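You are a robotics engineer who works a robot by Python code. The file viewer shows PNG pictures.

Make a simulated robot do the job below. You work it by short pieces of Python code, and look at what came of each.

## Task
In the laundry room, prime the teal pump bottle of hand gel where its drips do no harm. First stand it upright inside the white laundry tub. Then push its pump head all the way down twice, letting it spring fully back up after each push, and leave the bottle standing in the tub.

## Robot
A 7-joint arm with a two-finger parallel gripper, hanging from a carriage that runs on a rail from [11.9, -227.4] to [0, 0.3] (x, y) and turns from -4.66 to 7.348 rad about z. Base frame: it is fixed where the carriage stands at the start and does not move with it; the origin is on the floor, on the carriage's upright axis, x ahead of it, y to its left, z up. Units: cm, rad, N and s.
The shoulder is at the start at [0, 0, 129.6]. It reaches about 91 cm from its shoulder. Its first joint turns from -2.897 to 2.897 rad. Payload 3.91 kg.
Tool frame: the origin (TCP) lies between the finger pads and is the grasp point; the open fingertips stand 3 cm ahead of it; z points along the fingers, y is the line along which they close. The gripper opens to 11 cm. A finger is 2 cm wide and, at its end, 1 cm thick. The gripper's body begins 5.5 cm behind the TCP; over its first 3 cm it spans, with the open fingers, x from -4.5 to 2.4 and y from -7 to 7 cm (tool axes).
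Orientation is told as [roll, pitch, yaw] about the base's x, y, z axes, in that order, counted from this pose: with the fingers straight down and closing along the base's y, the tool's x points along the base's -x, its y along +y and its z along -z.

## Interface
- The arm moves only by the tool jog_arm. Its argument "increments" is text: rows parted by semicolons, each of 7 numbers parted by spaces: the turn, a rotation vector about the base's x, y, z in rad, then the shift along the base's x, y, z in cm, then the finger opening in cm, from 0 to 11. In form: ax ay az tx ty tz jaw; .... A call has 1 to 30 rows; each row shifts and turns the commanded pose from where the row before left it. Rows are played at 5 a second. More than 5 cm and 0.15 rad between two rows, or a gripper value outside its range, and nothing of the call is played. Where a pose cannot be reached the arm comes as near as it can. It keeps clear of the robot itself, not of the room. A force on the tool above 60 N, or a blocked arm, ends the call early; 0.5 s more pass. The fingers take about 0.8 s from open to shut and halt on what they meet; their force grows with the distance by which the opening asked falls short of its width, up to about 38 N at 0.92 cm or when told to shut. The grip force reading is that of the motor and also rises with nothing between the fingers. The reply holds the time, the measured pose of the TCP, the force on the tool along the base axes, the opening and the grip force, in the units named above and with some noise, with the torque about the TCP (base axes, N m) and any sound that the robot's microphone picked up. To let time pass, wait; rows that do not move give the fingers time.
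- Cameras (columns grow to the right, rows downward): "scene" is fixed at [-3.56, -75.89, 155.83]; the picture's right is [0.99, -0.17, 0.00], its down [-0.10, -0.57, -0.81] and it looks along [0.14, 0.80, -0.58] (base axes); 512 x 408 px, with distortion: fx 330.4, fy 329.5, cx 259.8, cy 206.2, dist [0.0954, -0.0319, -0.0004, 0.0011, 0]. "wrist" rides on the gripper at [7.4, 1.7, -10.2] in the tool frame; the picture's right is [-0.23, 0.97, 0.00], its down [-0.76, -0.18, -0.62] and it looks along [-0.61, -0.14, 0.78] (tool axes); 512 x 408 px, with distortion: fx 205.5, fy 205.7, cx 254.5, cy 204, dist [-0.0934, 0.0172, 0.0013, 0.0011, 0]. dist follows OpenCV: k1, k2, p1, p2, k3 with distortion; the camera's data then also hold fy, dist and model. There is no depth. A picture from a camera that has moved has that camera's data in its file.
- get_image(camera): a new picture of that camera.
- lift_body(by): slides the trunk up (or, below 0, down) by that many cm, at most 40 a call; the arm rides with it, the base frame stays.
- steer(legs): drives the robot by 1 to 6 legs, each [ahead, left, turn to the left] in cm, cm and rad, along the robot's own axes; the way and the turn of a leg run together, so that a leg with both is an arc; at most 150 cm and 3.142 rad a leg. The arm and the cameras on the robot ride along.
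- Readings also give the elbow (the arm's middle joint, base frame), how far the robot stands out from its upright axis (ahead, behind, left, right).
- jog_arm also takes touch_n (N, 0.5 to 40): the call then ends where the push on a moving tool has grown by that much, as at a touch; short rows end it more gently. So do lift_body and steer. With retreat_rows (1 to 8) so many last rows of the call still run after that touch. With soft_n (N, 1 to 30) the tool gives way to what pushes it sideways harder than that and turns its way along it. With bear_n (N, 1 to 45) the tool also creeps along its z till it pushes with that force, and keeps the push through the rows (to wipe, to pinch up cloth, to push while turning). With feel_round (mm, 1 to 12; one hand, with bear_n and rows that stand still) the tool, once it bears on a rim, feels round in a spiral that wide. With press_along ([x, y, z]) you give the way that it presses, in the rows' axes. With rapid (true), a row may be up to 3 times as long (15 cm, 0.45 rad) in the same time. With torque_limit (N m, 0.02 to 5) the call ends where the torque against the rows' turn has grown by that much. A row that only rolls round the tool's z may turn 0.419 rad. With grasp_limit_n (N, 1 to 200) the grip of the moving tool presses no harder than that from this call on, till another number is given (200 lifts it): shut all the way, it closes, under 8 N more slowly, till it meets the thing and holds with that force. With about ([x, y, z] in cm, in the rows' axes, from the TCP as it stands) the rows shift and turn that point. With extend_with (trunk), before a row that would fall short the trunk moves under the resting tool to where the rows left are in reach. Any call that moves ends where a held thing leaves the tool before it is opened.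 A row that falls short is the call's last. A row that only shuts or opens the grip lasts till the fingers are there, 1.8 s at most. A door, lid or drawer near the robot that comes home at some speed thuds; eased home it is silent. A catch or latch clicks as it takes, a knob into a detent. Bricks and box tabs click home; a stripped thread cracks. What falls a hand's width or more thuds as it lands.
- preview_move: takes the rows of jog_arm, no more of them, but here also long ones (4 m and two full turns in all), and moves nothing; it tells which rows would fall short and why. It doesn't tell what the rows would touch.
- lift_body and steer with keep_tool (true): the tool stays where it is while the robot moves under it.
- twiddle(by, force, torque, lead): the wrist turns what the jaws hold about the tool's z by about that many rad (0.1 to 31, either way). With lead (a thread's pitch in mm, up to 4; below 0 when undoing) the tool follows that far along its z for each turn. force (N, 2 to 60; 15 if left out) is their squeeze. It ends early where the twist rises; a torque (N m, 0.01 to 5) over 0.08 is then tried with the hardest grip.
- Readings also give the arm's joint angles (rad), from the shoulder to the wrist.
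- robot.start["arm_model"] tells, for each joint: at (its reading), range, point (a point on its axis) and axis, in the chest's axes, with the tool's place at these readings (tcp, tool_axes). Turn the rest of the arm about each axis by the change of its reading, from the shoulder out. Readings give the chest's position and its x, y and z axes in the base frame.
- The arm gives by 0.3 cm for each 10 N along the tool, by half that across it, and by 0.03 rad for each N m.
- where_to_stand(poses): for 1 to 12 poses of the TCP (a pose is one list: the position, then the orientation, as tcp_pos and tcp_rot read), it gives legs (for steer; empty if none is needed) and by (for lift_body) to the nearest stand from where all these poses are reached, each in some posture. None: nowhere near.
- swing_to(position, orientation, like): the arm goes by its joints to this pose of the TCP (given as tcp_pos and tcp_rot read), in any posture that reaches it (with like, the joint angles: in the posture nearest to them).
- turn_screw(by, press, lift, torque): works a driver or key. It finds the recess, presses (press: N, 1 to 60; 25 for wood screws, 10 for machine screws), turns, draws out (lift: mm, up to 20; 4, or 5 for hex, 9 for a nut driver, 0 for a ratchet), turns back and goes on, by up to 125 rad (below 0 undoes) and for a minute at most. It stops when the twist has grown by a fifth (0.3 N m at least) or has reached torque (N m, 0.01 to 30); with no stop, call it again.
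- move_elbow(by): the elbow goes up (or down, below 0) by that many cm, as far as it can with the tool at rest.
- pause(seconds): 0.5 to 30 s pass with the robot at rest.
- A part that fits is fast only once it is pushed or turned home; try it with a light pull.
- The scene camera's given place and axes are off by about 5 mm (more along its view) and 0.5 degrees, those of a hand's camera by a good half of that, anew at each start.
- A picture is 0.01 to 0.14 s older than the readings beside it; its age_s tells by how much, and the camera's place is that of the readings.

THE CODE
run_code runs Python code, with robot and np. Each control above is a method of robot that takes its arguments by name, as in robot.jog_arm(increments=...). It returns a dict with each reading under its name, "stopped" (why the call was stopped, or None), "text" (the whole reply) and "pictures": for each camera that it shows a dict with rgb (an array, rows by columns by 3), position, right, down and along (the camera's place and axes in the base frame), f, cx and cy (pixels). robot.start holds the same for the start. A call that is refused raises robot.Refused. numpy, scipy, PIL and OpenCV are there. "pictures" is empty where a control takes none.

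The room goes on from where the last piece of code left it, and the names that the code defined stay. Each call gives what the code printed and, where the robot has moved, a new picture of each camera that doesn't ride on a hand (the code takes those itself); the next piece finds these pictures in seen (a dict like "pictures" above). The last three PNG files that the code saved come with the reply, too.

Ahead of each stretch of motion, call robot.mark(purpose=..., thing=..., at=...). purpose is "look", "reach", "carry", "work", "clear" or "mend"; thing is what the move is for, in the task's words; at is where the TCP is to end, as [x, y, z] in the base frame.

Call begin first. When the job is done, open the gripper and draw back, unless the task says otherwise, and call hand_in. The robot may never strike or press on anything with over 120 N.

Request:
begin()

```text
The code runs in /workdir/runs/start0.
clock: 0.0
tcp_pos: [19.51, 42.75, 132.88]
tcp_rot: [0.002, 0.001, 0.001]
contact_force: [0.0, 0.1, -0.6]
wrist_torque: [0.02, 0.0, 0.01]
gripper_width: 11.0
grip_force: 0.1
joint angles: [-1.955, 1.761, 1.103, 1.66, -1.826, -2.011, 0.192]
elbow: [-9.38, 33.46, 138.0]
trunk travel left (down, up): [-21.8, 36.2]
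robot x, y, heading: [0.18, 0.42, -0.002]
stands out: [31.7, 17.4, 49.8, 9.4]
chest position: [0.03, -0.04, 129.56]
chest axes: [[1.0, 0.0, 0.0], [0.0, 1.0, 0.0], [0.0, 0.0, 1.0]]
at 0 s; pictures: scene
```

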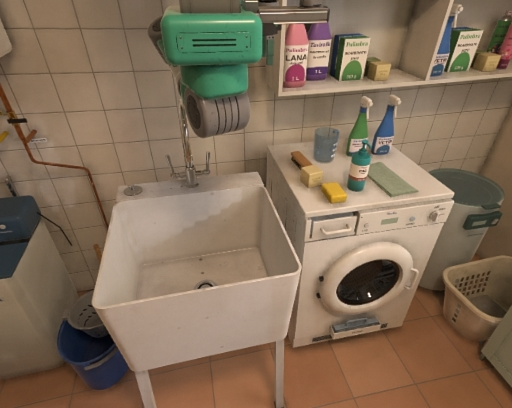

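```python
from PIL import Image
import cv2
print(robot.start.keys())
print(robot.start['arm_model'])
s=robot.get_image(camera='scene'); w=robot.get_image(camera='wrist')
print(s['text']); print(w['text'])
S=s['pictures']['scene']; W=w['pictures']['wrist']
print({k:v for k,v in S.items() if k!='rgb'});print({k:v for k,v in W.items() if k!='rgb'})
def save(P,name,box=None,k=2):
    im=Image.fromarray(P['rgb'])
    if box: im=im.crop(box)
    im=im.resize((int(im.width*k),int(im.height*k)),Image.BICUBIC); im.save(name)
save(S,'s.png',k=2.5); save(S,'s2.png',(280,85,440,215),7); save(W,'w.png',k=2)
```

```text
dict_keys(['stopped', 'text', 'clock', 'tcp_pos', 'tcp_rot', 'contact_force', 'wrist_torque', 'gripper_width', 'grip_force', 'joint angles', 'elbow', 'trunk travel left (down, up)', 'robot x, y, heading', 'stands out', 'chest position', 'chest axes', 'pictures', 'arm_model'])
{'at': [-1.95547, 1.76051, 1.1027, 1.65963, -1.82474, -2.0101, 0.19286], 'range': [[-2.86234, 2.86234], [-1.15192, 2.16421], [-2.56563, 2.56563], [0.03491, 2.56563], [-2.86234, 2.86234], [-2.00713, 2.00713], [-3.00197, 3.00197]], 'point': [[0.0, 0.0, 10.28], [0.0, 0.0, 0.0], [-3.93, 9.71, 2.01], [-9.88, 33.33, 8.37], [-1.18, 38.74, 13.9], [19.62, 42.82, 23.85], [19.62, 42.82, 16.85]], 'axis': [[0.0, 0.0, -1.0], [0.9269, 0.3753, 0.0], [-0.3686, 0.9103, 0.1885], [0.3551, 0.3253, -0.8764], [0.8884, 0.1743, 0.4247], [0.1923, -0.9813, 0.0004], [-0.0005, -0.0005, -1.0]], 'slides': [False, False, False, False, False, False, False], 'tcp': [19.61, 42.81, 3.35], 'tool_axes': [[-1.0, -0.0007, 0.0005], [-0.0007, 1.0, -0.0005], [-0.0005, -0.0005, -1.0]]}
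taken
taken
{'position': array([ -3.56, -75.89, 155.83]), 'right': array([ 0.9856, -0.1691,  0.    ]), 'down': array([-0.0986, -0.5748, -0.8124]), 'along': array([ 0.1374,  0.8007, -0.5832]), 'f': 330.4, 'cx': 259.8, 'cy': 206.2, 'fy': 329.5, 'dist': array([ 0.0954, -0.0319, -0.0004,  0.0011,  0.    ]), 'model': 'radial', 'age_s': 0.114}
{'position': array([ 12.15,  44.4 , 143.11]), 'right': array([ 0.2262,  0.9741, -0.    ]), 'down': array([ 0.7625, -0.1771,  0.6222]), 'along': array([ 0.6061, -0.1408, -0.7829]), 'f': 205.5, 'cx': 254.5, 'cy': 204.0, 'fy': 205.7, 'dist': array([-0.0934,  0.0172,  0.0013,  0.0011,  0.    ]), 'model': 'radial', 'age_s': 0.021}
at 0 s; pictures: s.png, s2.png, w.png
```

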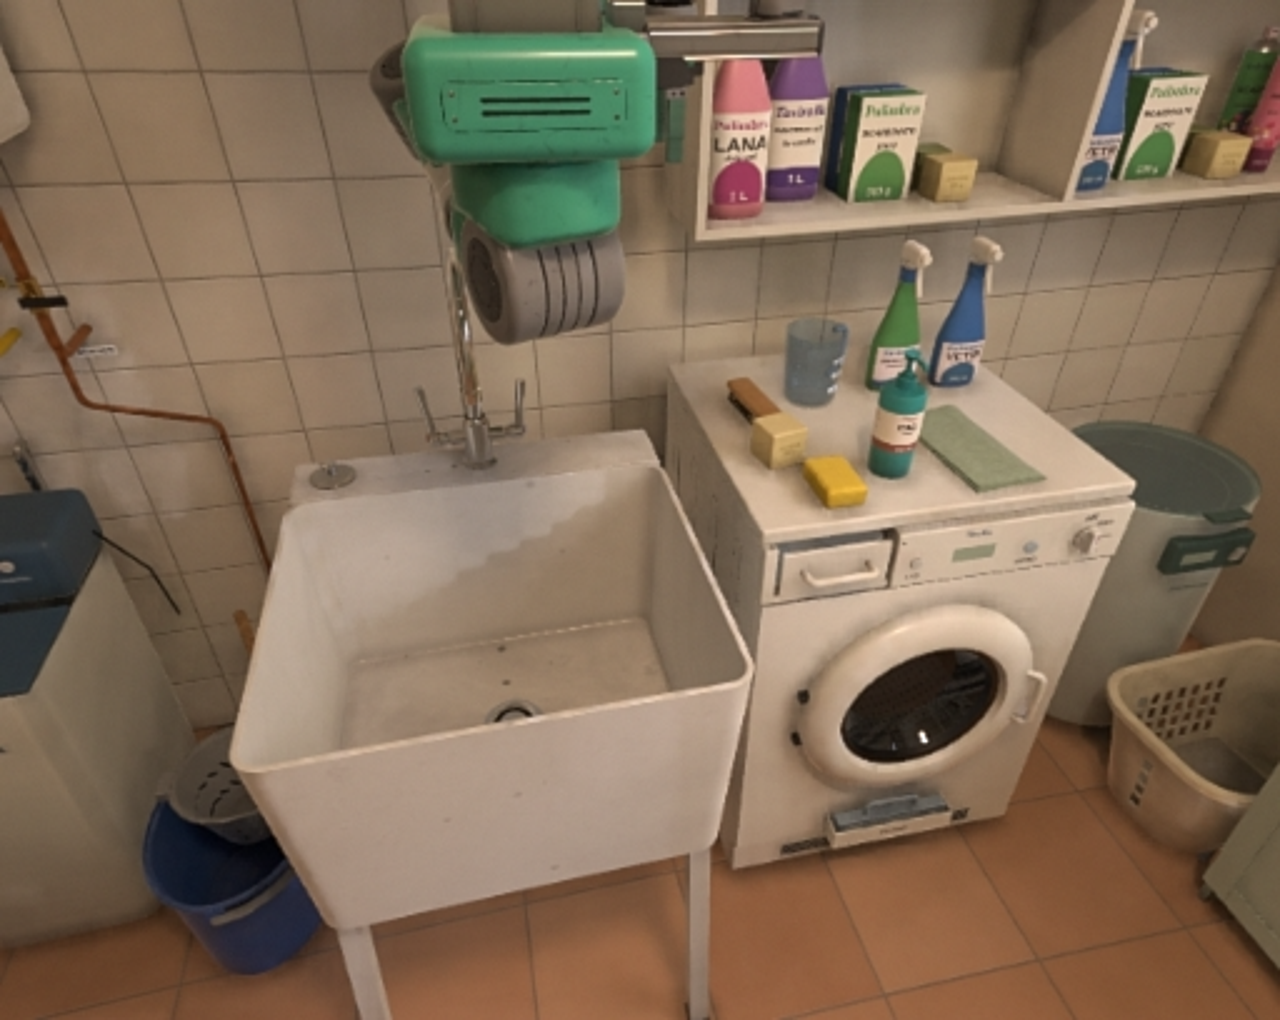

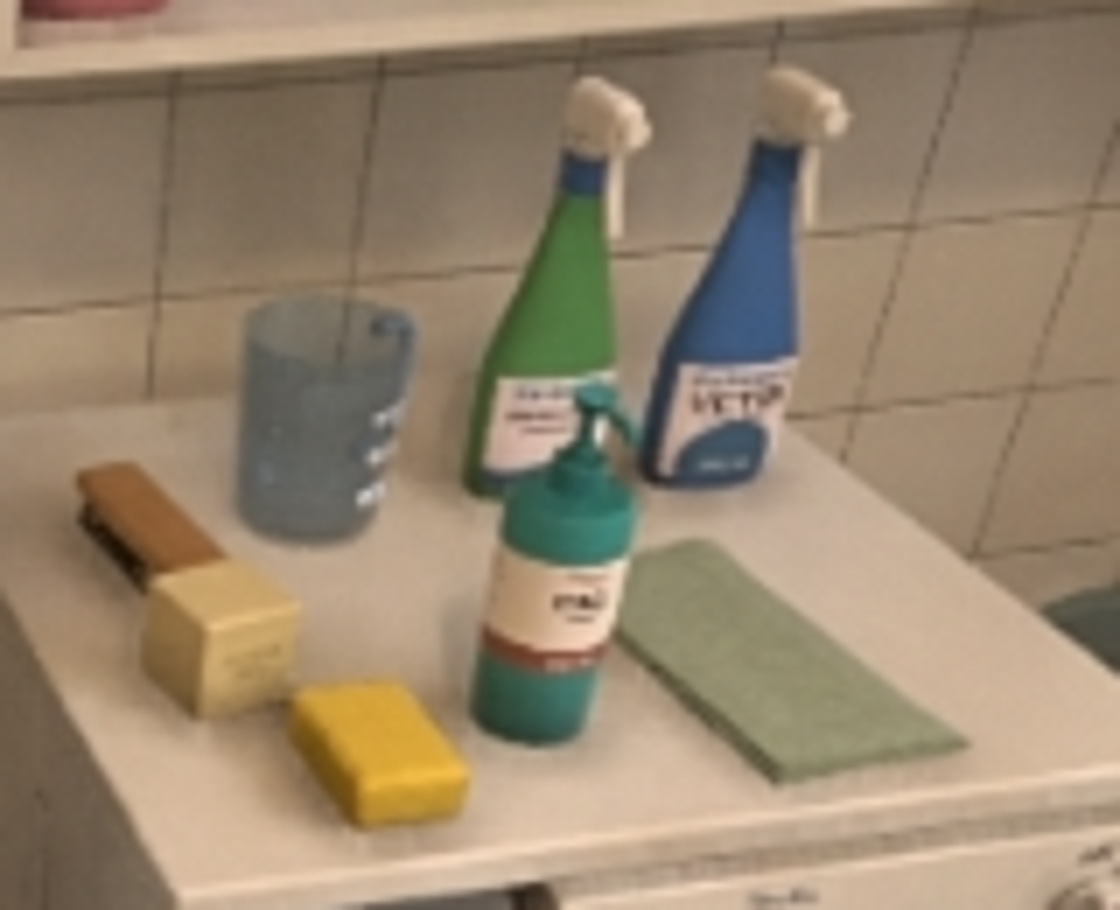

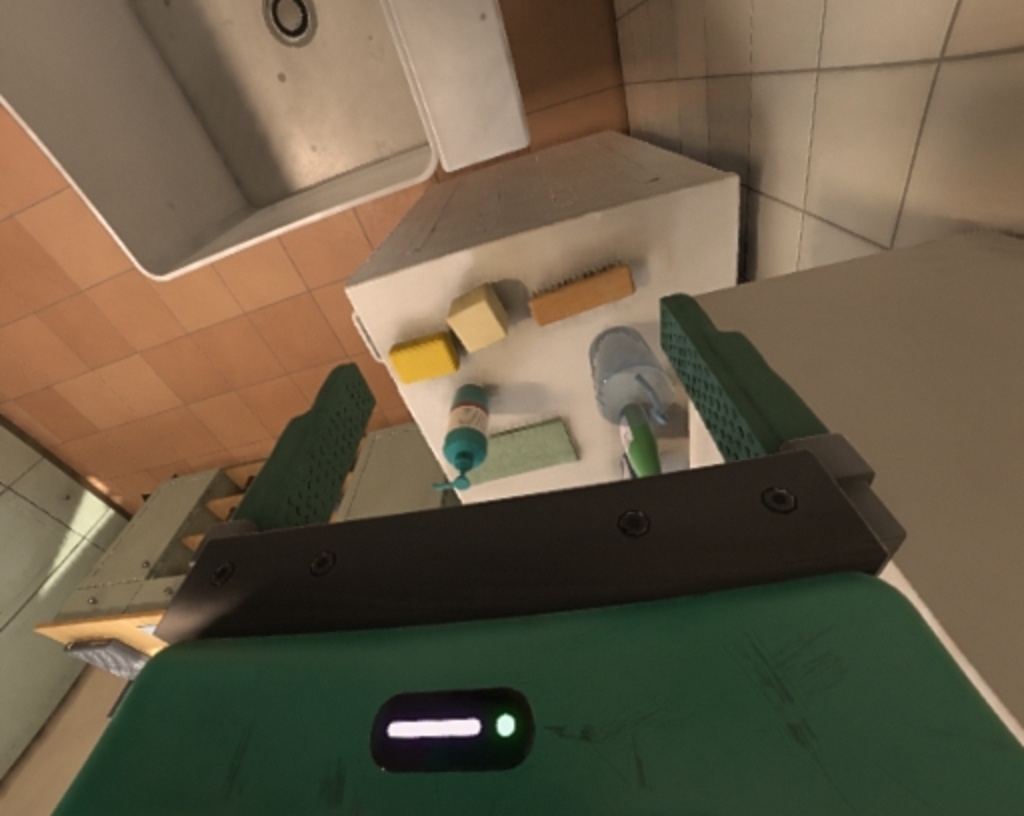

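```python
def Kof(P): return np.array([[P['f'],0,P['cx']],[0,P['fy'],P['cy']],[0,0,1.]])
def ray(P,u,v):
    p=cv2.undistortPointsIter(np.array([[[u,v]]],float),Kof(P),np.array(P['dist']),None,None,(3,50,1e-9))[0,0]
    d=p[0]*np.array(P['right'])+p[1]*np.array(P['down'])+np.array(P['along'])
    return np.array(P['position'],float),d/np.linalg.norm(d)
def proj(P,X):
    X=np.atleast_2d(np.array(X,float))-P['position']
    c=np.stack([X@P['right'],X@P['down'],X@P['along']],1)
    return cv2.projectPoints(c,np.zeros(3),np.zeros(3),Kof(P),np.array(P['dist']))[0][:,0]
def onz(P,u,v,z):
    o,d=ray(P,u,v); return o+d*(z-o[2])/d[2]
def tri(*obs):
    A=np.zeros((3,3));b=np.zeros(3);R=[]
    for P,u,v in obs:
        o,d=ray(P,u,v);M=np.eye(3)-np.outer(d,d);A+=M;b+=M@o;R.append((o,M))
    x=np.linalg.solve(A,b); return x.round(2),[round(float(np.linalg.norm(M@(x-o))),2) for o,M in R]
def avg(cam,n=8):
    Ps=[robot.get_image(camera=cam)['pictures'][cam] for i in range(n)]
    P=dict(Ps[-1]); P['rgb']=np.mean([p['rgb'].astype(float) for p in Ps],0).round().astype(np.uint8)
    for k in ['position','right','down','along']: P[k]=np.mean([p[k] for p in Ps],0)
    return P
S=avg('scene');W=avg('wrist');S0=S;W0=W
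save(S,'s2.png',(335,130,385,200),14); save(W,'w2.png',(205,180,265,255),14); save(W,'w3.png',(0,0,300,200),4)
```

```text
at 0 s; pictures: s2.png, w2.png, w3.png
```

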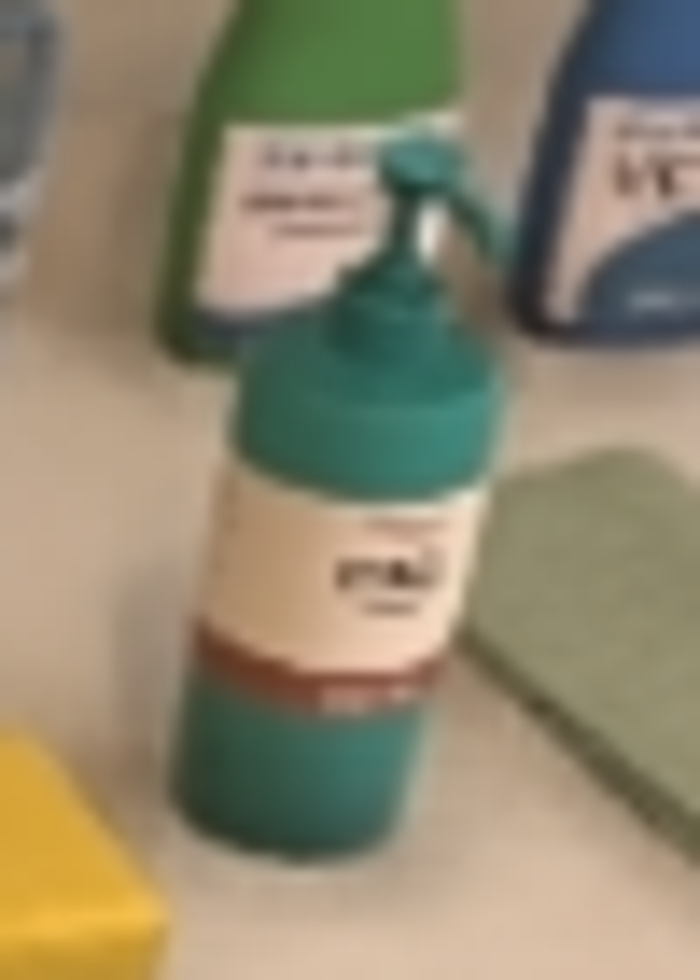

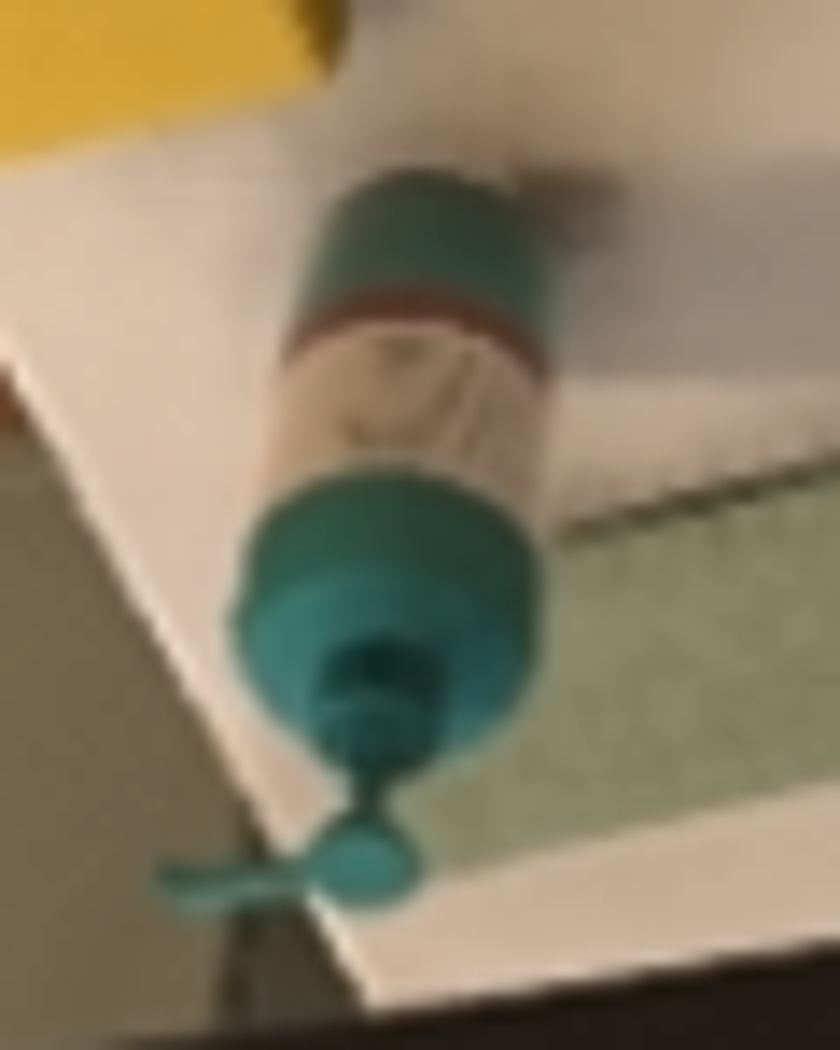

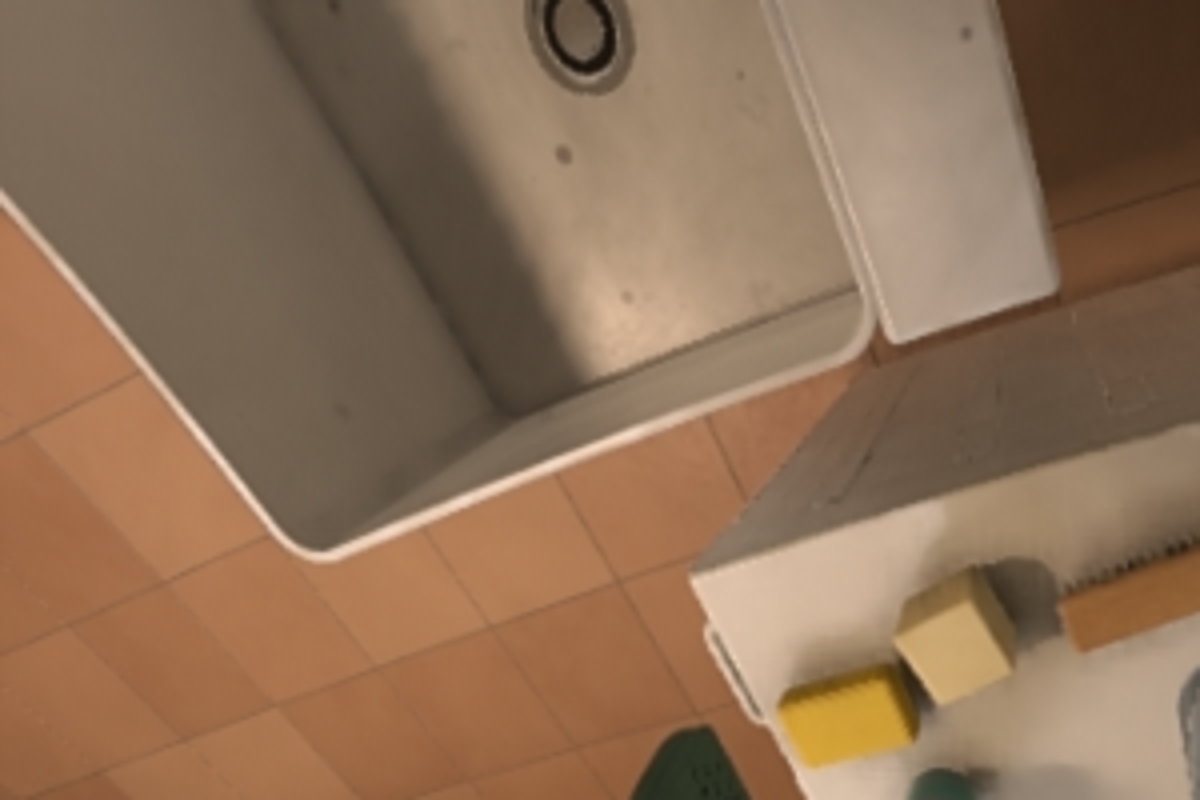

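```python
def px(u,v,box,k): return (box[0]+(u+.5)/k-.5, box[1]+(v+.5)/k-.5)
s2=lambda u,v:(S,)+px(u,v,(335,130),14); w2=lambda u,v:(W,)+px(u,v,(205,180),14)
s1=lambda u,v:(S,)+px(u,v,(0,0),2.5); w3=lambda u,v:(W,)+px(u,v,(0,0),4); w1=lambda u,v:(W,)+px(u,v,(0,0),2)
print('head top',tri(s2(420,158),w2(365,868)))
print('nozzle tip',tri(s2(503,255),w2(160,880)))
print('shoulder centre',tri(s2(370,365),w2(385,640)))
print('base',tri(s2(290,790),w2(435,262)))
print('washer FL corner',tri(s1(765,533),w3(692,577)))
print('washer BL corner',tri(s1(669,368),w1(738,175)))
print('tub FR',tri(s1(750,675),w3(315,557)))
print('tub BR',tri(s1(660,468),w3(865,345)))
print('deck BR',tri(s1(644,430),w3(1058,290)))
print('drain',tri(s1(513,718),w3(580,30)))
print('floor BR',tri(s1(641,620),w3(870,285)))
print('shelf FL',tri(s1(698,235),w1(690,300)))
for n,p in dict(FL=(235,768),BL=(287,510),FR=(750,675),BR=(660,468),deckBL=(297,465),tap=(478,462)).items(): print(n,onz(*s1(*p),88))
save(S,'s3.png',(80,60,320,330),5)
```

```text
head top (array([ 52.85,  28.08, 104.82]), [0.33, 0.33])
nozzle tip (array([ 53.11,  23.56, 104.14]), [0.26, 0.26])
shoulder centre (array([52.57, 28.07, 98.83]), [0.2, 0.2])
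base (array([52.75, 28.14, 85.34]), [0.08, 0.08])
washer FL corner (array([29.06, 15.15, 84.59]), [0.28, 0.28])
washer BL corner (array([25.98, 71.96, 84.02]), [0.41, 0.41])
tub FR (array([ 19.36, -12.25,  85.7 ]), [0.42, 0.42])
tub BR (array([17.11, 33.21, 85.64]), [0.38, 0.38])
deck BR (array([16.76, 45.64, 85.61]), [0.54, 0.54])
drain (array([-9.33, 12.22, 55.79]), [0.55, 0.55])
floor BR (array([14.2 , 29.71, 56.67]), [1.27, 1.27])
shelf FL (array([ 26.7 ,  54.57, 115.02]), [0.23, 0.23])
FL [-34.38258043 -17.3302183   88.        ]
BL [-37.49348997  27.31255604  88.        ]
FR [ 18.18150896 -14.38109936  88.        ]
BR [16.04279142 29.51543008 88.        ]
deckBL [-38.12902474  39.44905282  88.        ]
tap [-11.3536544   35.91924746  88.        ]
at 0 s; pictures: s3.png
```

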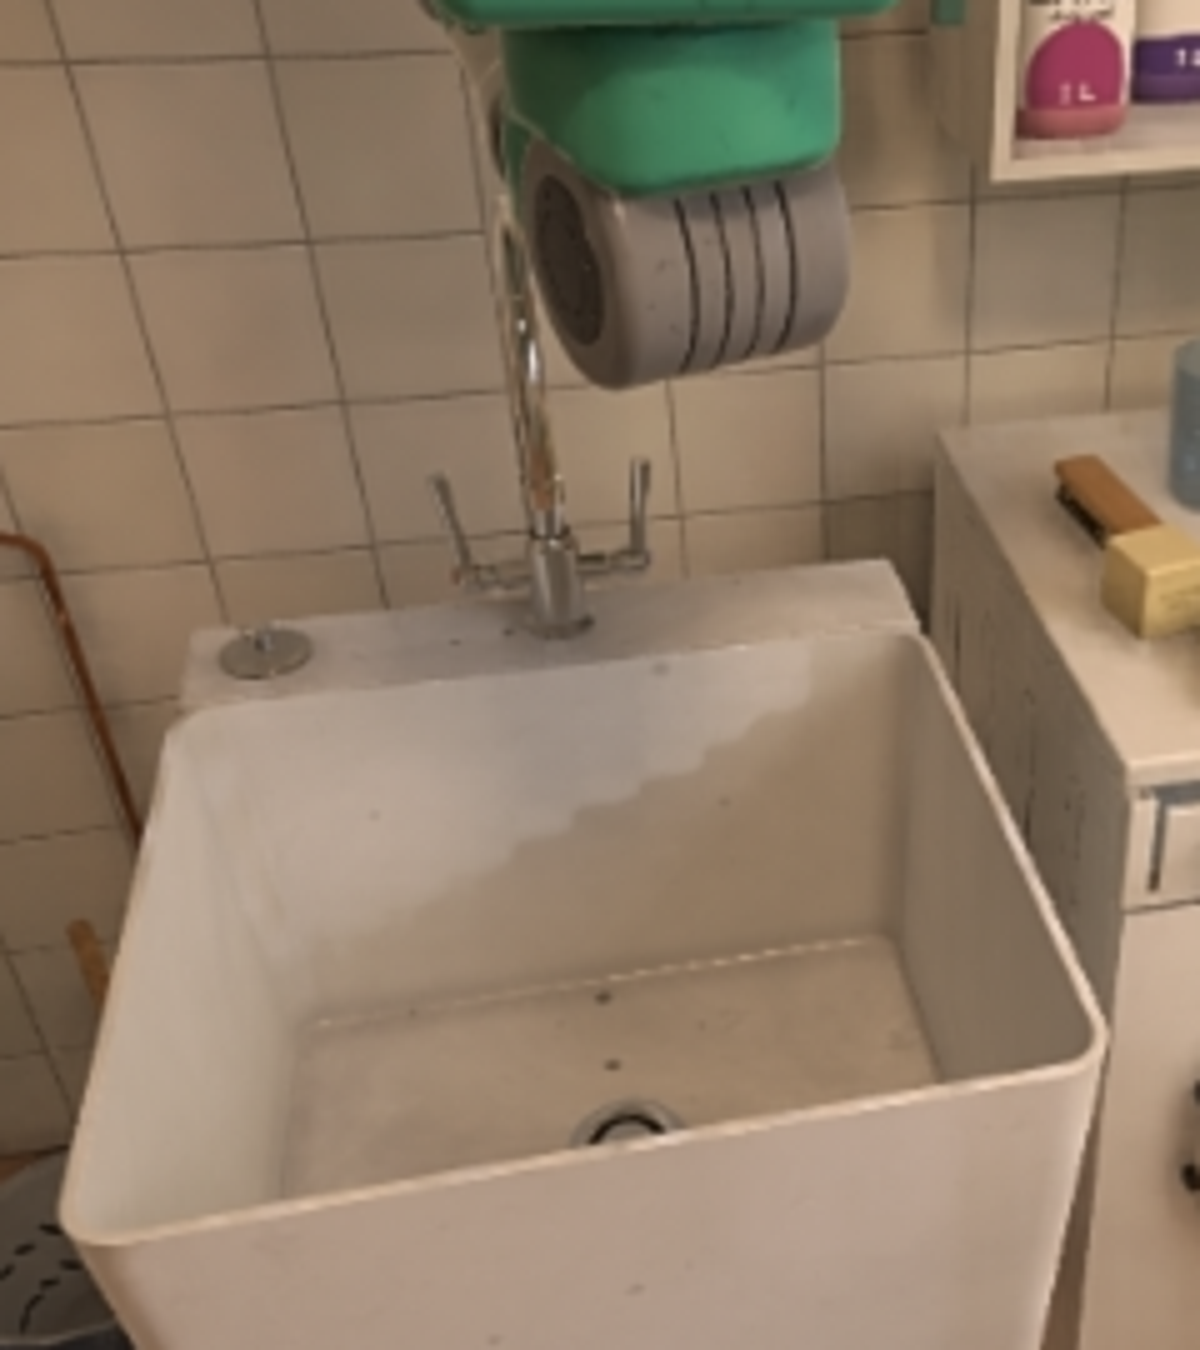

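```python
from scipy.spatial.transform import Rotation as Rot
AM=robot.start['arm_model']
q0=np.array(AM['at']);PT=np.array(AM['point']);AX=np.array(AM['axis']);RG=np.array(AM['range'])
AX=AX/np.linalg.norm(AX,axis=1)[:,None]
def fk(q,chest=np.zeros(3)):
    R=np.eye(3);t=np.zeros(3);pts=[];axs=[]
    for i in range(7):
        pts.append(R@PT[i]+t);axs.append(R@AX[i])
        Ri=Rot.from_rotvec(AX[i]*(q[i]-q0[i])).as_matrix()
        t=t+R@(PT[i]-Ri@PT[i]);R=R@Ri
    return R@np.array(AM['tcp'])+t+chest,R@np.array(AM['tool_axes']).T,np.array(pts)+chest,np.array(axs)
R0=np.diag([-1.,1,-1])
def Rof(rpy): return Rot.from_euler('xyz',rpy).as_matrix()@R0
def ony(P,u,v,y):
    o,d=ray(P,u,v); return (o+d*(y-o[1])/d[1]).round(1)
for y in (12,20,30,40): print(y,ony(S,182,102,y),ony(S,189,161,y))
print(onz(*s1(478,462),85.6))
save(S,'s3.png',(155,60,225,200),8)
print(robot.where_to_stand(poses=[[52.7,28.1,100,0,0,1.57],[52.7,28.1,112,0,0,1.57],[4,14,106,0,0,1.57],[4,14,71,0,0,1.57]])['text'])
print(robot.preview_move(increments='0 0 1.57 33.2 -14.6 -20 11; 0 0 0 0 0 -13 11')['text'])
```

```text
12 [ -8.8  12.  127.4] [ -9.2  12.  110.5]
20 [ -9.3  20.  124.8] [ -9.8  20.  106.3]
30 [ -9.9  30.  121.6] [-10.4  30.  101.2]
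40 [-10.5  40.  118.3] [-11.1  40.   96. ]
[-11.62941395  39.87534644  85.6       ]
legs: []
by: 20.0
every row is in reach
at 0 s; pictures: scene, s3.png
```

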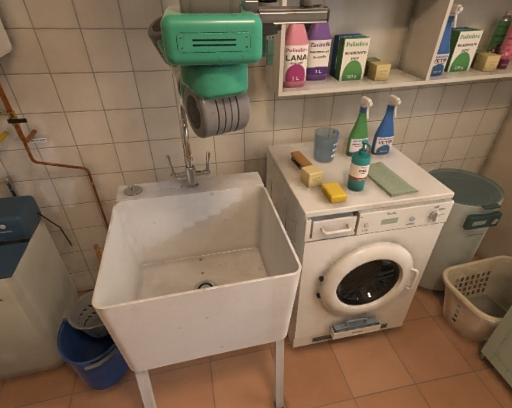

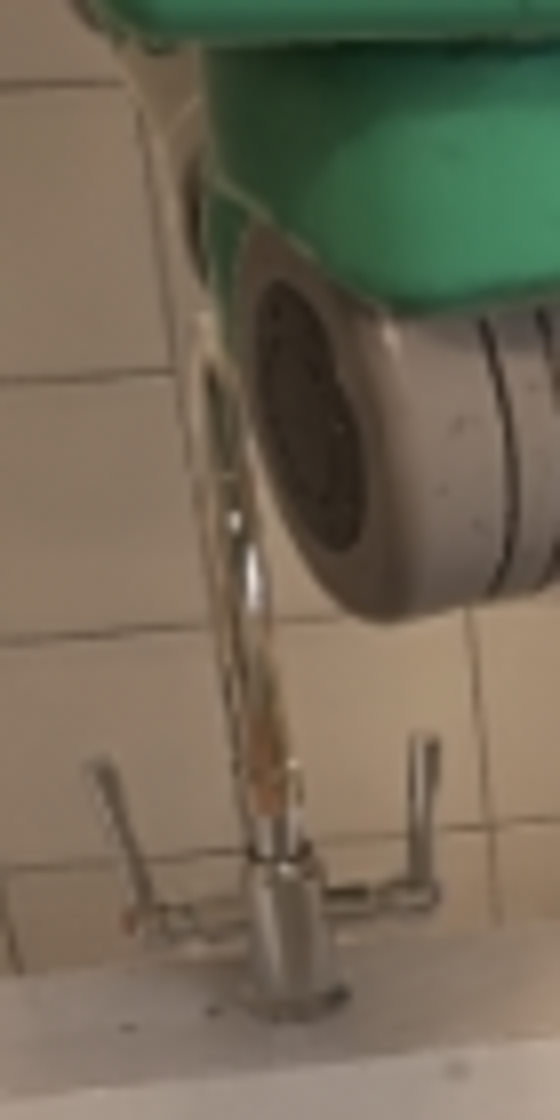

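```python
def ik(q,p,R,chest,it=30):
    q=q.copy()
    for _ in range(it):
        t,Rt,pts,axs=fk(q,chest)
        e=np.r_[(p-t)/100,Rot.from_matrix(R@Rt.T).as_rotvec()]
        if np.linalg.norm(e)<1e-4:break
        J=np.vstack([np.cross(axs,(t-pts)/100).T,axs.T])
        q=np.clip(q+J.T@np.linalg.solve(J@J.T+1e-5*np.eye(6),e),RG[:,0],RG[:,1])
    return q,np.linalg.norm(e)
def tapd(pts):
    L=np.vstack([np.linspace(pts[1],pts[3],15),np.linspace(pts[3],pts[4],5),np.linspace(pts[4],pts[5],15)])
    lo=np.array([-13,14,80]);hi=np.array([-8.5,42,124])
    return np.linalg.norm(np.maximum(0,np.maximum(lo-L,L-hi)),axis=1).min()
def sim(q,way,verbose=True):
    for (p0,y0,c0),(p1,y1,c1) in zip(way[:-1],way[1:]):
        m=99;E=0
        for s in np.linspace(0,1,25):
            ch=np.array(c0)*(1-s)+np.array(c1)*s
            q,e=ik(q,np.array(p0)*(1-s)+np.array(p1)*s,Rof([0,0,y0*(1-s)+y1*s]),ch)
            pts=fk(q,ch)[2];m=min(m,tapd(pts));E=max(E,e)
        print(p1,'q',q.round(2),'elbow',pts[3].round(0),'tap',round(m,1),'err',round(E,4))
    return q
c0=[0,0,129.6]
for dz,pl,yw in [(20,(5,16),1.57),(22,(6,3),1.57),(22,(6,12),1.57),(22,(6,12),-1.57)]:
    c=[0,0,129.6+dz];print(dz,pl,yw)
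    sim(q0,[((19.6,42.8,132.9),0,c0),((19.6,42.8,132.9),0,c),((52.7,28.1,112),yw,c),((52.7,28.1,100),yw,c),((52.7,28.1,108),yw,c),((25,20,107),yw,c),(pl+(104,),yw,c),(pl+(71,),yw,c),(pl+(82,),yw,c)])
```

```text
20 (5, 16) 1.57
(19.6, 42.8, 132.9) q [-2.05  1.47  1.39  1.88 -1.53 -1.77  0.18] elbow [-13.  33. 147.] tap 10.1 err 0.0001
(52.7, 28.1, 112) q [-1.1   1.17  1.47  1.19 -1.16 -1.51 -1.66] elbow [ 18.  28. 136.] tap 19.3 err 0.0
(52.7, 28.1, 100) q [-0.98  1.04  1.51  0.89 -1.11 -1.29 -1.53] elbow [ 20.  23. 132.] tap 25.1 err 0.0001
(52.7, 28.1, 108) q [-1.07  1.12  1.5   1.12 -1.14 -1.44 -1.62] elbow [ 19.  27. 134.] tap 25.1 err 0.0001
(25, 20, 107) q [-1.97  1.04  2.01  2.18 -0.89 -1.56 -1.91] elbow [ -8.  29. 130.] tap 6.2 err 0.0
(5, 16, 104) q [-2.52  1.34  2.54  2.47 -0.62 -1.25 -1.81] elbow [-26.  21. 138.] tap 4.9 err 0.0
(5, 16, 71) q [-2.86  0.57  2.57  1.3  -0.36 -0.81 -1.18] elbow [-15.   7. 118.] tap 0.0 err 0.1415
(5, 16, 82) q [-2.86  0.82  2.57  1.79 -0.37 -1.05 -1.33] elbow [-22.   9. 123.] tap 0.0 err 0.1415
22 (6, 3) 1.57
(19.6, 42.8, 132.9) q [-2.05  1.44  1.43  1.89 -1.49 -1.75  0.18] elbow [-13.  33. 148.] tap 10.1 err 0.0001
(52.7, 28.1, 112) q [-1.09  1.13  1.46  1.16 -1.12 -1.49 -1.63] elbow [ 18.  27. 137.] tap 19.8 err 0.0
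(52.7, 28.1, 100) q [-0.94  1.01  1.48  0.81 -1.09 -1.25 -1.49] elbow [ 21.  22. 133.] tap 26.3 err 0.0001
(52.7, 28.1, 108) q [-1.06  1.09  1.48  1.07 -1.1  -1.42 -1.6 ] elbow [ 19.  26. 135.] tap 26.3 err 0.0001
(25, 20, 107) q [-1.99  0.99  2.04  2.14 -0.84 -1.55 -1.88] elbow [ -9.  28. 131.] tap 6.7 err 0.0
(6, 3, 104) q [-2.43  1.2   2.57  2.57 -0.22 -1.43 -2.17] elbow [-23.  23. 136.] tap 4.0 err 0.3766
(6, 3, 71) q [-2.86  0.72  2.57  1.52 -0.06 -0.79 -1.72] elbow [-20.   8. 123.] tap 0.0 err 0.5773
(6, 3, 82) q [-2.86  0.95  2.57  2.01 -0.05 -1.06 -1.77] elbow [-25.   9. 128.] tap 0.0 err 0.5773
22 (6, 12) 1.57
(19.6, 42.8, 132.9) q [-2.05  1.44  1.43  1.89 -1.49 -1.75  0.18] elbow [-13.  33. 148.] tap 10.1 err 0.0001
(52.7, 28.1, 112) q [-1.09  1.13  1.46  1.16 -1.12 -1.49 -1.63] elbow [ 18.  27. 137.] tap 19.8 err 0.0
(52.7, 28.1, 100) q [-0.94  1.01  1.48  0.81 -1.09 -1.25 -1.49] elbow [ 21.  22. 133.] tap 26.3 err 0.0001
(52.7, 28.1, 108) q [-1.06  1.09  1.48  1.07 -1.1  -1.42 -1.6 ] elbow [ 19.  26. 135.] tap 26.3 err 0.0001
(25, 20, 107) q [-1.99  0.99  2.04  2.14 -0.84 -1.55 -1.88] elbow [ -9.  28. 131.] tap 6.7 err 0.0
(6, 12, 104) q [-2.63  1.18  2.57  2.47 -0.47 -1.36 -1.77] elbow [-27.  17. 135.] tap 4.5 err 0.0885
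(6, 12, 71) q [-2.86  0.55  2.57  1.26 -0.28 -0.75 -1.32] elbow [-15.   6. 120.] tap 0.0 err 0.2664
(6, 12, 82) q [-2.86  0.81  2.57  1.79 -0.28 -1.02 -1.45] elbow [-22.   8. 125.] tap 0.0 err 0.2664
22 (6, 12) -1.57
(19.6, 42.8, 132.9) q [-2.05  1.44  1.43  1.89 -1.49 -1.75  0.18] elbow [-13.  33. 148.] tap 10.1 err 0.0001
(52.7, 28.1, 112) q [-1.09  1.26  1.66  1.16 -1.32 -1.37  1.46] elbow [ 19.  28. 140.] tap 21.3 err 0.0
(52.7, 28.1, 100) q [-0.94  1.1   1.69  0.81 -1.29 -1.17  1.61] elbow [ 22.  23. 135.] tap 27.4 err 0.0001
(52.7, 28.1, 108) q [-1.05  1.21  1.68  1.07 -1.29 -1.31  1.5 ] elbow [ 20.  27. 139.] tap 27.4 err 0.0001
(25, 20, 107) q [-1.84  1.23  2.13  2.14 -0.96 -1.33  1.09] elbow [ -6.  32. 138.] tap 13.7 err 0.0
(6, 12, 104) q [-2.6   1.2   2.57  2.47 -0.47 -1.35  1.34] elbow [-26.  18. 136.] tap 4.7 err 0.0897
(6, 12, 71) q [-2.86  0.55  2.57  1.26 -0.28 -0.75  1.82] elbow [-15.   6. 120.] tap 0.0 err 0.2666
(6, 12, 82) q [-2.86  0.81  2.57  1.79 -0.28 -1.02  1.69] elbow [-22.   8. 125.] tap 0.0 err 0.2666
at 0 s; pictures: none, as the robot has not moved
```

```python
for cy,pl,yw in [(-34,(4,14),1.57),(-34,(4,14),-1.57)]:
    c=c0;c2=[-cy*0.0523,cy,129.6];print(cy,pl,yw)
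    sim(q0,[((19.6,42.8,132.9),0,c),((52.7,28.1,112),yw,c),((52.7,28.1,100),yw,c),((52.7,28.1,108),yw,c),((38,24,108),yw,c),((38,24,108),yw,c2),(pl+(105,),yw,c2),(pl+(71,),yw,c2),(pl+(82,),yw,c2)])
print(robot.where_to_stand(poses=[[4,-130,100,0,0,1.57]])['text'])
print(robot.where_to_stand(poses=[[4,14,109,0,0,1.57],[4,14,71,0,0,1.57],[4,-90,100,0,0,1.57]])['text'])
print('cup',tri(s1(818,332),w1(634,395)),'soap',tri(s1(779,427),w1(478,322)),'sponge',tri(s1(836,473),w1(423,360)))
print('green spray',onz(*s1(893,380),84.7),'blue',onz(*s1(953,378),84.7))
```

```text
-34 (4, 14) 1.57
(52.7, 28.1, 112) q [-1.14  1.63  1.57  1.33 -1.63 -1.59 -1.75] elbow [ 18.  31. 132.] tap 10.1 err 0.0001
(52.7, 28.1, 100) q [-1.13  1.47  1.69  1.29 -1.51 -1.43 -1.74] elbow [ 19.  30. 126.] tap 15.3 err 0.0
(52.7, 28.1, 108) q [-1.14  1.58  1.61  1.33 -1.59 -1.53 -1.76] elbow [ 18.  31. 130.] tap 15.3 err 0.0
(38, 24, 108) q [-1.53  1.59  1.62  1.97 -1.57 -1.52 -2.01] elbow [  5.  35. 130.] tap 12.0 err 0.0001
(38, 24, 108) q [-1.35  1.57  1.61  0.69 -1.6  -1.54 -0.91] elbow [ 13.  -0. 129.] tap 12.0 err 0.0
(4, 14, 105) q [-2.43  1.57  1.68  1.85 -1.54 -1.47 -0.99] elbow [-23.  -8. 129.] tap 7.3 err 0.0
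(4, 14, 71) q [-2.24  1.07  2.04  1.24 -1.17 -1.01 -0.81] elbow [-14.  -8. 111.] tap 6.9 err 0.0
(4, 14, 82) q [-2.34  1.25  1.98  1.55 -1.23 -1.18 -0.92] elbow [-19.  -8. 117.] tap 7.6 err 0.0001
-34 (4, 14) -1.57
(52.7, 28.1, 112) q [-1.14  1.53  1.44  1.33 -1.5  -1.69  1.39] elbow [ 18.  31. 129.] tap 10.1 err 0.0001
(52.7, 28.1, 100) q [-1.13  1.37  1.56  1.29 -1.38 -1.53  1.41] elbow [ 18.  30. 123.] tap 15.1 err 0.0
(52.7, 28.1, 108) q [-1.14  1.48  1.48  1.33 -1.46 -1.64  1.39] elbow [ 18.  31. 127.] tap 15.1 err 0.0
(38, 24, 108) q [-1.53  1.43  1.51  1.97 -1.47 -1.68  1.13] elbow [  5.  35. 125.] tap 11.2 err 0.0001
(38, 24, 108) q [-1.35  1.52  1.47  0.69 -1.46 -1.59  2.23] elbow [ 13.  -0. 128.] tap 11.2 err 0.0
(4, 14, 105) q [-2.43  1.42  1.56  1.85 -1.43 -1.62  2.16] elbow [-22.  -8. 124.] tap 7.1 err 0.0
(4, 14, 71) q [-2.28  0.97  1.91  1.24 -1.05 -1.11  2.38] elbow [-14. -10. 109.] tap 7.0 err 0.0
(4, 14, 82) q [-2.39  1.13  1.86  1.55 -1.11 -1.3   2.27] elbow [-19. -10. 113.] tap 8.1 err 0.0001
legs: [[4.03, -76.76, 0.0]]
by: 0.0
legs: [[1.84, -35.04, 0.0]]
by: -10.0
cup (array([48.47, 53.55, 97.67]), [0.33, 0.33]) soap (array([36.33, 34.22, 90.71]), [0.28, 0.28]) sponge (array([42.04, 23.49, 88.1 ]), [0.12, 0.12])
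green spray [65.92613065 57.67207589 84.7       ] blue [77.14539204 56.35399687 84.7       ]
at 0 s; pictures: scene
```

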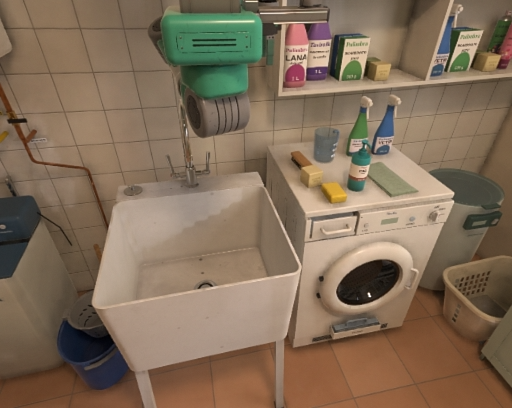

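```python
from scipy.interpolate import PchipInterpolator
cmd=dict(p=np.array(robot.start['tcp_pos'],float),yaw=0.0,jaw=11.0)
def rows_for(pts,n,yaw=None,jaw=None,jawspan=(0,1),smooth=0):
    P=np.vstack([cmd['p']]+[np.array(p,float) for p in pts])
    for _ in range(smooth):
        Q=[P[0]]
        for a,b in zip(P[:-1],P[1:]): Q+= [.75*a+.25*b,.25*a+.75*b]
        P=np.vstack(Q+[P[-1]])
    L=np.r_[0,np.cumsum(np.linalg.norm(np.diff(P,axis=0),axis=1))]
    t=(np.arange(n)+.5)/n; v=np.minimum(1,np.minimum(t,1-t)/0.3); s=np.r_[0,np.cumsum(v)]/v.sum()
    X=np.stack([np.interp(s*L[-1],L,P[:,i]) for i in range(3)],1)
    yaw=cmd['yaw'] if yaw is None else yaw; jaw=cmd['jaw'] if jaw is None else jaw
    out=[]
    for i in range(n):
        d=X[i+1]-X[i]; j=cmd['jaw']+(jaw-cmd['jaw'])*np.clip((s[i+1]-jawspan[0])/(jawspan[1]-jawspan[0]),0,1)
        out.append(f"0 0 {(yaw-cmd['yaw'])*(s[i+1]-s[i]):.5f} {d[0]:.3f} {d[1]:.3f} {d[2]:.3f} {j:.2f}")
    return '; '.join(out),dict(p=X[-1],yaw=yaw,jaw=jaw)
def go(pts,n,yaw=None,jaw=None,jawspan=(0,1),smooth=0,**kw):
    rows,new=rows_for(pts,n,yaw,jaw,jawspan,smooth)
    r=robot.jog_arm(increments=rows,**kw); cmd.update(new)
    if r['stopped']: cmd['p']=np.array(r['tcp_pos'],float)
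    print(r['text']); return r
robot.mark(purpose='reach',thing='teal pump bottle of hand gel',at=[52.7,28.1,100.1])
r=go([(50,29,121),(52.7,28.1,111)],17,yaw=np.pi/2,smooth=3)
S=avg('scene');W=avg('wrist');S1=S;W1=W
save(W,'w.png',k=2.5);save(S,'s2.png',(300,50,440,210),7)
```

```text
clock: 3.8
tcp_pos: [52.89, 28.01, 111.07]
tcp_rot: [0.002, 0.0, 1.568]
contact_force: [0.5, -0.5, -0.6]
wrist_torque: [-0.03, -0.03, 0.01]
gripper_width: 11.0
grip_force: 0.1
joint angles: [-1.127, 1.719, 1.712, 1.314, -1.752, -1.477, -1.738]
elbow: [18.71, 30.1, 134.32]
joints allow a turn about the tool's z of: [4.712, -1.222]
trunk travel left (down, up): [-21.8, 36.2]
robot x, y, heading: [0.18, 0.42, -0.002]
stands out: [59.9, 9.4, 37.5, 9.4]
chest position: [0.03, -0.05, 129.57]
chest axes: [[1.0, 0.0, 0.0], [0.0, 1.0, -0.0001], [0.0, 0.0001, 1.0]]
at 4 s; pictures: scene, w.png, s2.png
```

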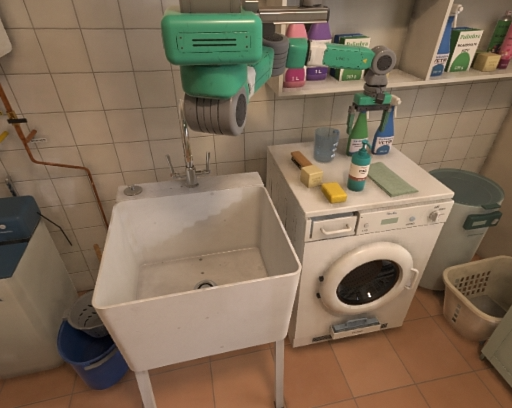

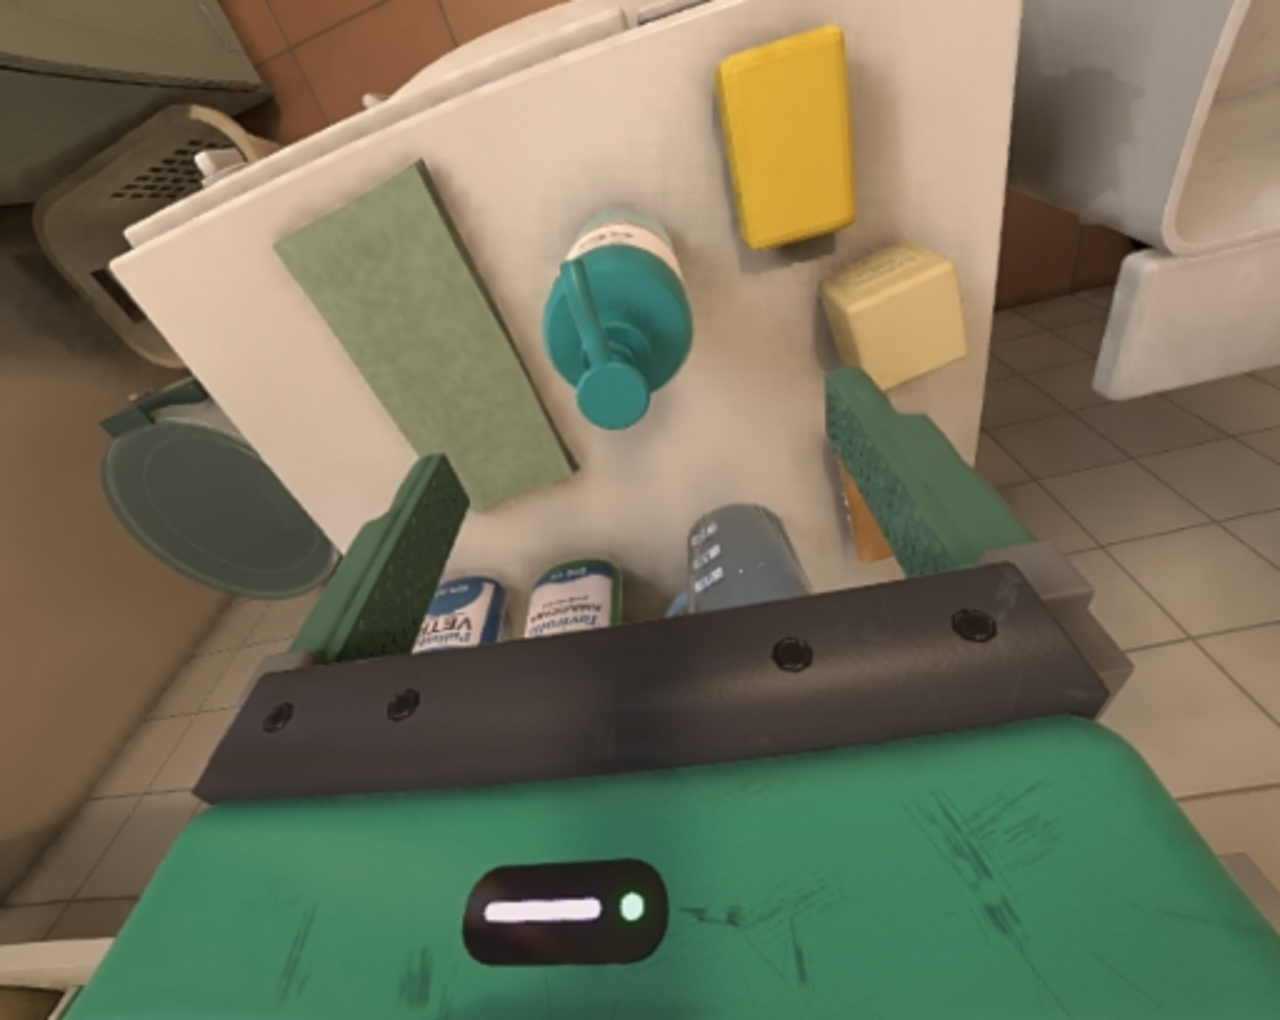

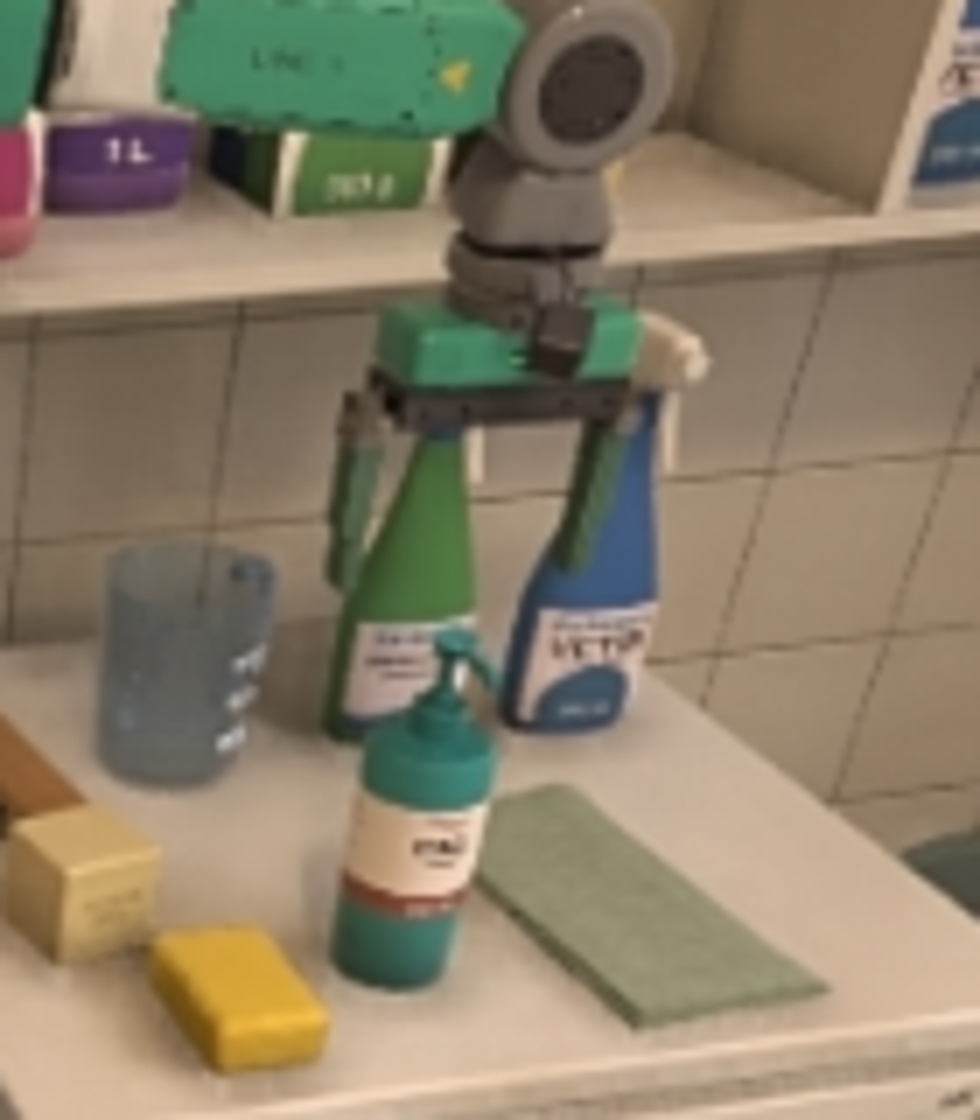

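```python
wA=lambda u,v:(W0,)+px(u,v,(205,180),14); sA=lambda u,v:(S0,)+px(u,v,(335,130),14)
wB=lambda u,v:(W1,)+px(u,v,(0,0),2.5)
print('head',tri(wA(365,868),wB(613,396)),tri(sA(420,158),wB(613,396)),tri(wA(365,868),sA(420,158),wB(613,396)))
def overlay(P,name,box,k,curves):
    im=np.array(Image.fromarray(P['rgb']).crop(box).resize(((box[2]-box[0])*k,(box[3]-box[1])*k),Image.BICUBIC))
    for C in curves:
        for u,v in proj(P,C):
            cv2.circle(im,(int(round((u-box[0]+.5)*k-.5)),int(round((v-box[1]+.5)*k-.5))),2,(255,0,0),-1)
    Image.fromarray(im).save(name)
def circ(x,y,z,r,n=32):
    a=np.linspace(0,2*np.pi,n,endpoint=False);return np.stack([x+r*np.cos(a),y+r*np.sin(a),z+0*a],1)
def bottle(x,y,zt): return [circ(x,y,zt,1.2,16),circ(x,y,zt-6.3,3.3),circ(x,y,zt-20,3.3),circ(x,y,zt-3.6,1.4,16)]
tp=np.array(r['tcp_pos']);Rt=Rof(r['tcp_rot'])
tips=[tp+np.array([[x,y,3] for x in(-1,0,1) for y in (-5.5,5.5)])@Rt.T, tp+np.array([[2.4,y,-5.5] for y in np.linspace(-6,6,7)])@Rt.T]
h=tri(wA(365,868),wB(613,396))[0]
overlay(W1,'a.png',(160,70,360,270),6,bottle(*h)+tips)
overlay(W0,'b.png',(205,180,265,255),14,bottle(*h))
overlay(S1,'c.png',(335,90,400,200),11,bottle(*h)+tips)
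```

```text
head (array([ 53.54,  28.07, 104.82]), [0.21, 0.21]) (array([ 53.47,  28.82, 104.07]), [0.4, 0.4]) (array([ 53.25,  28.19, 104.69]), [0.26, 0.57, 0.46])
at 4 s; pictures: a.png, b.png, c.png
```

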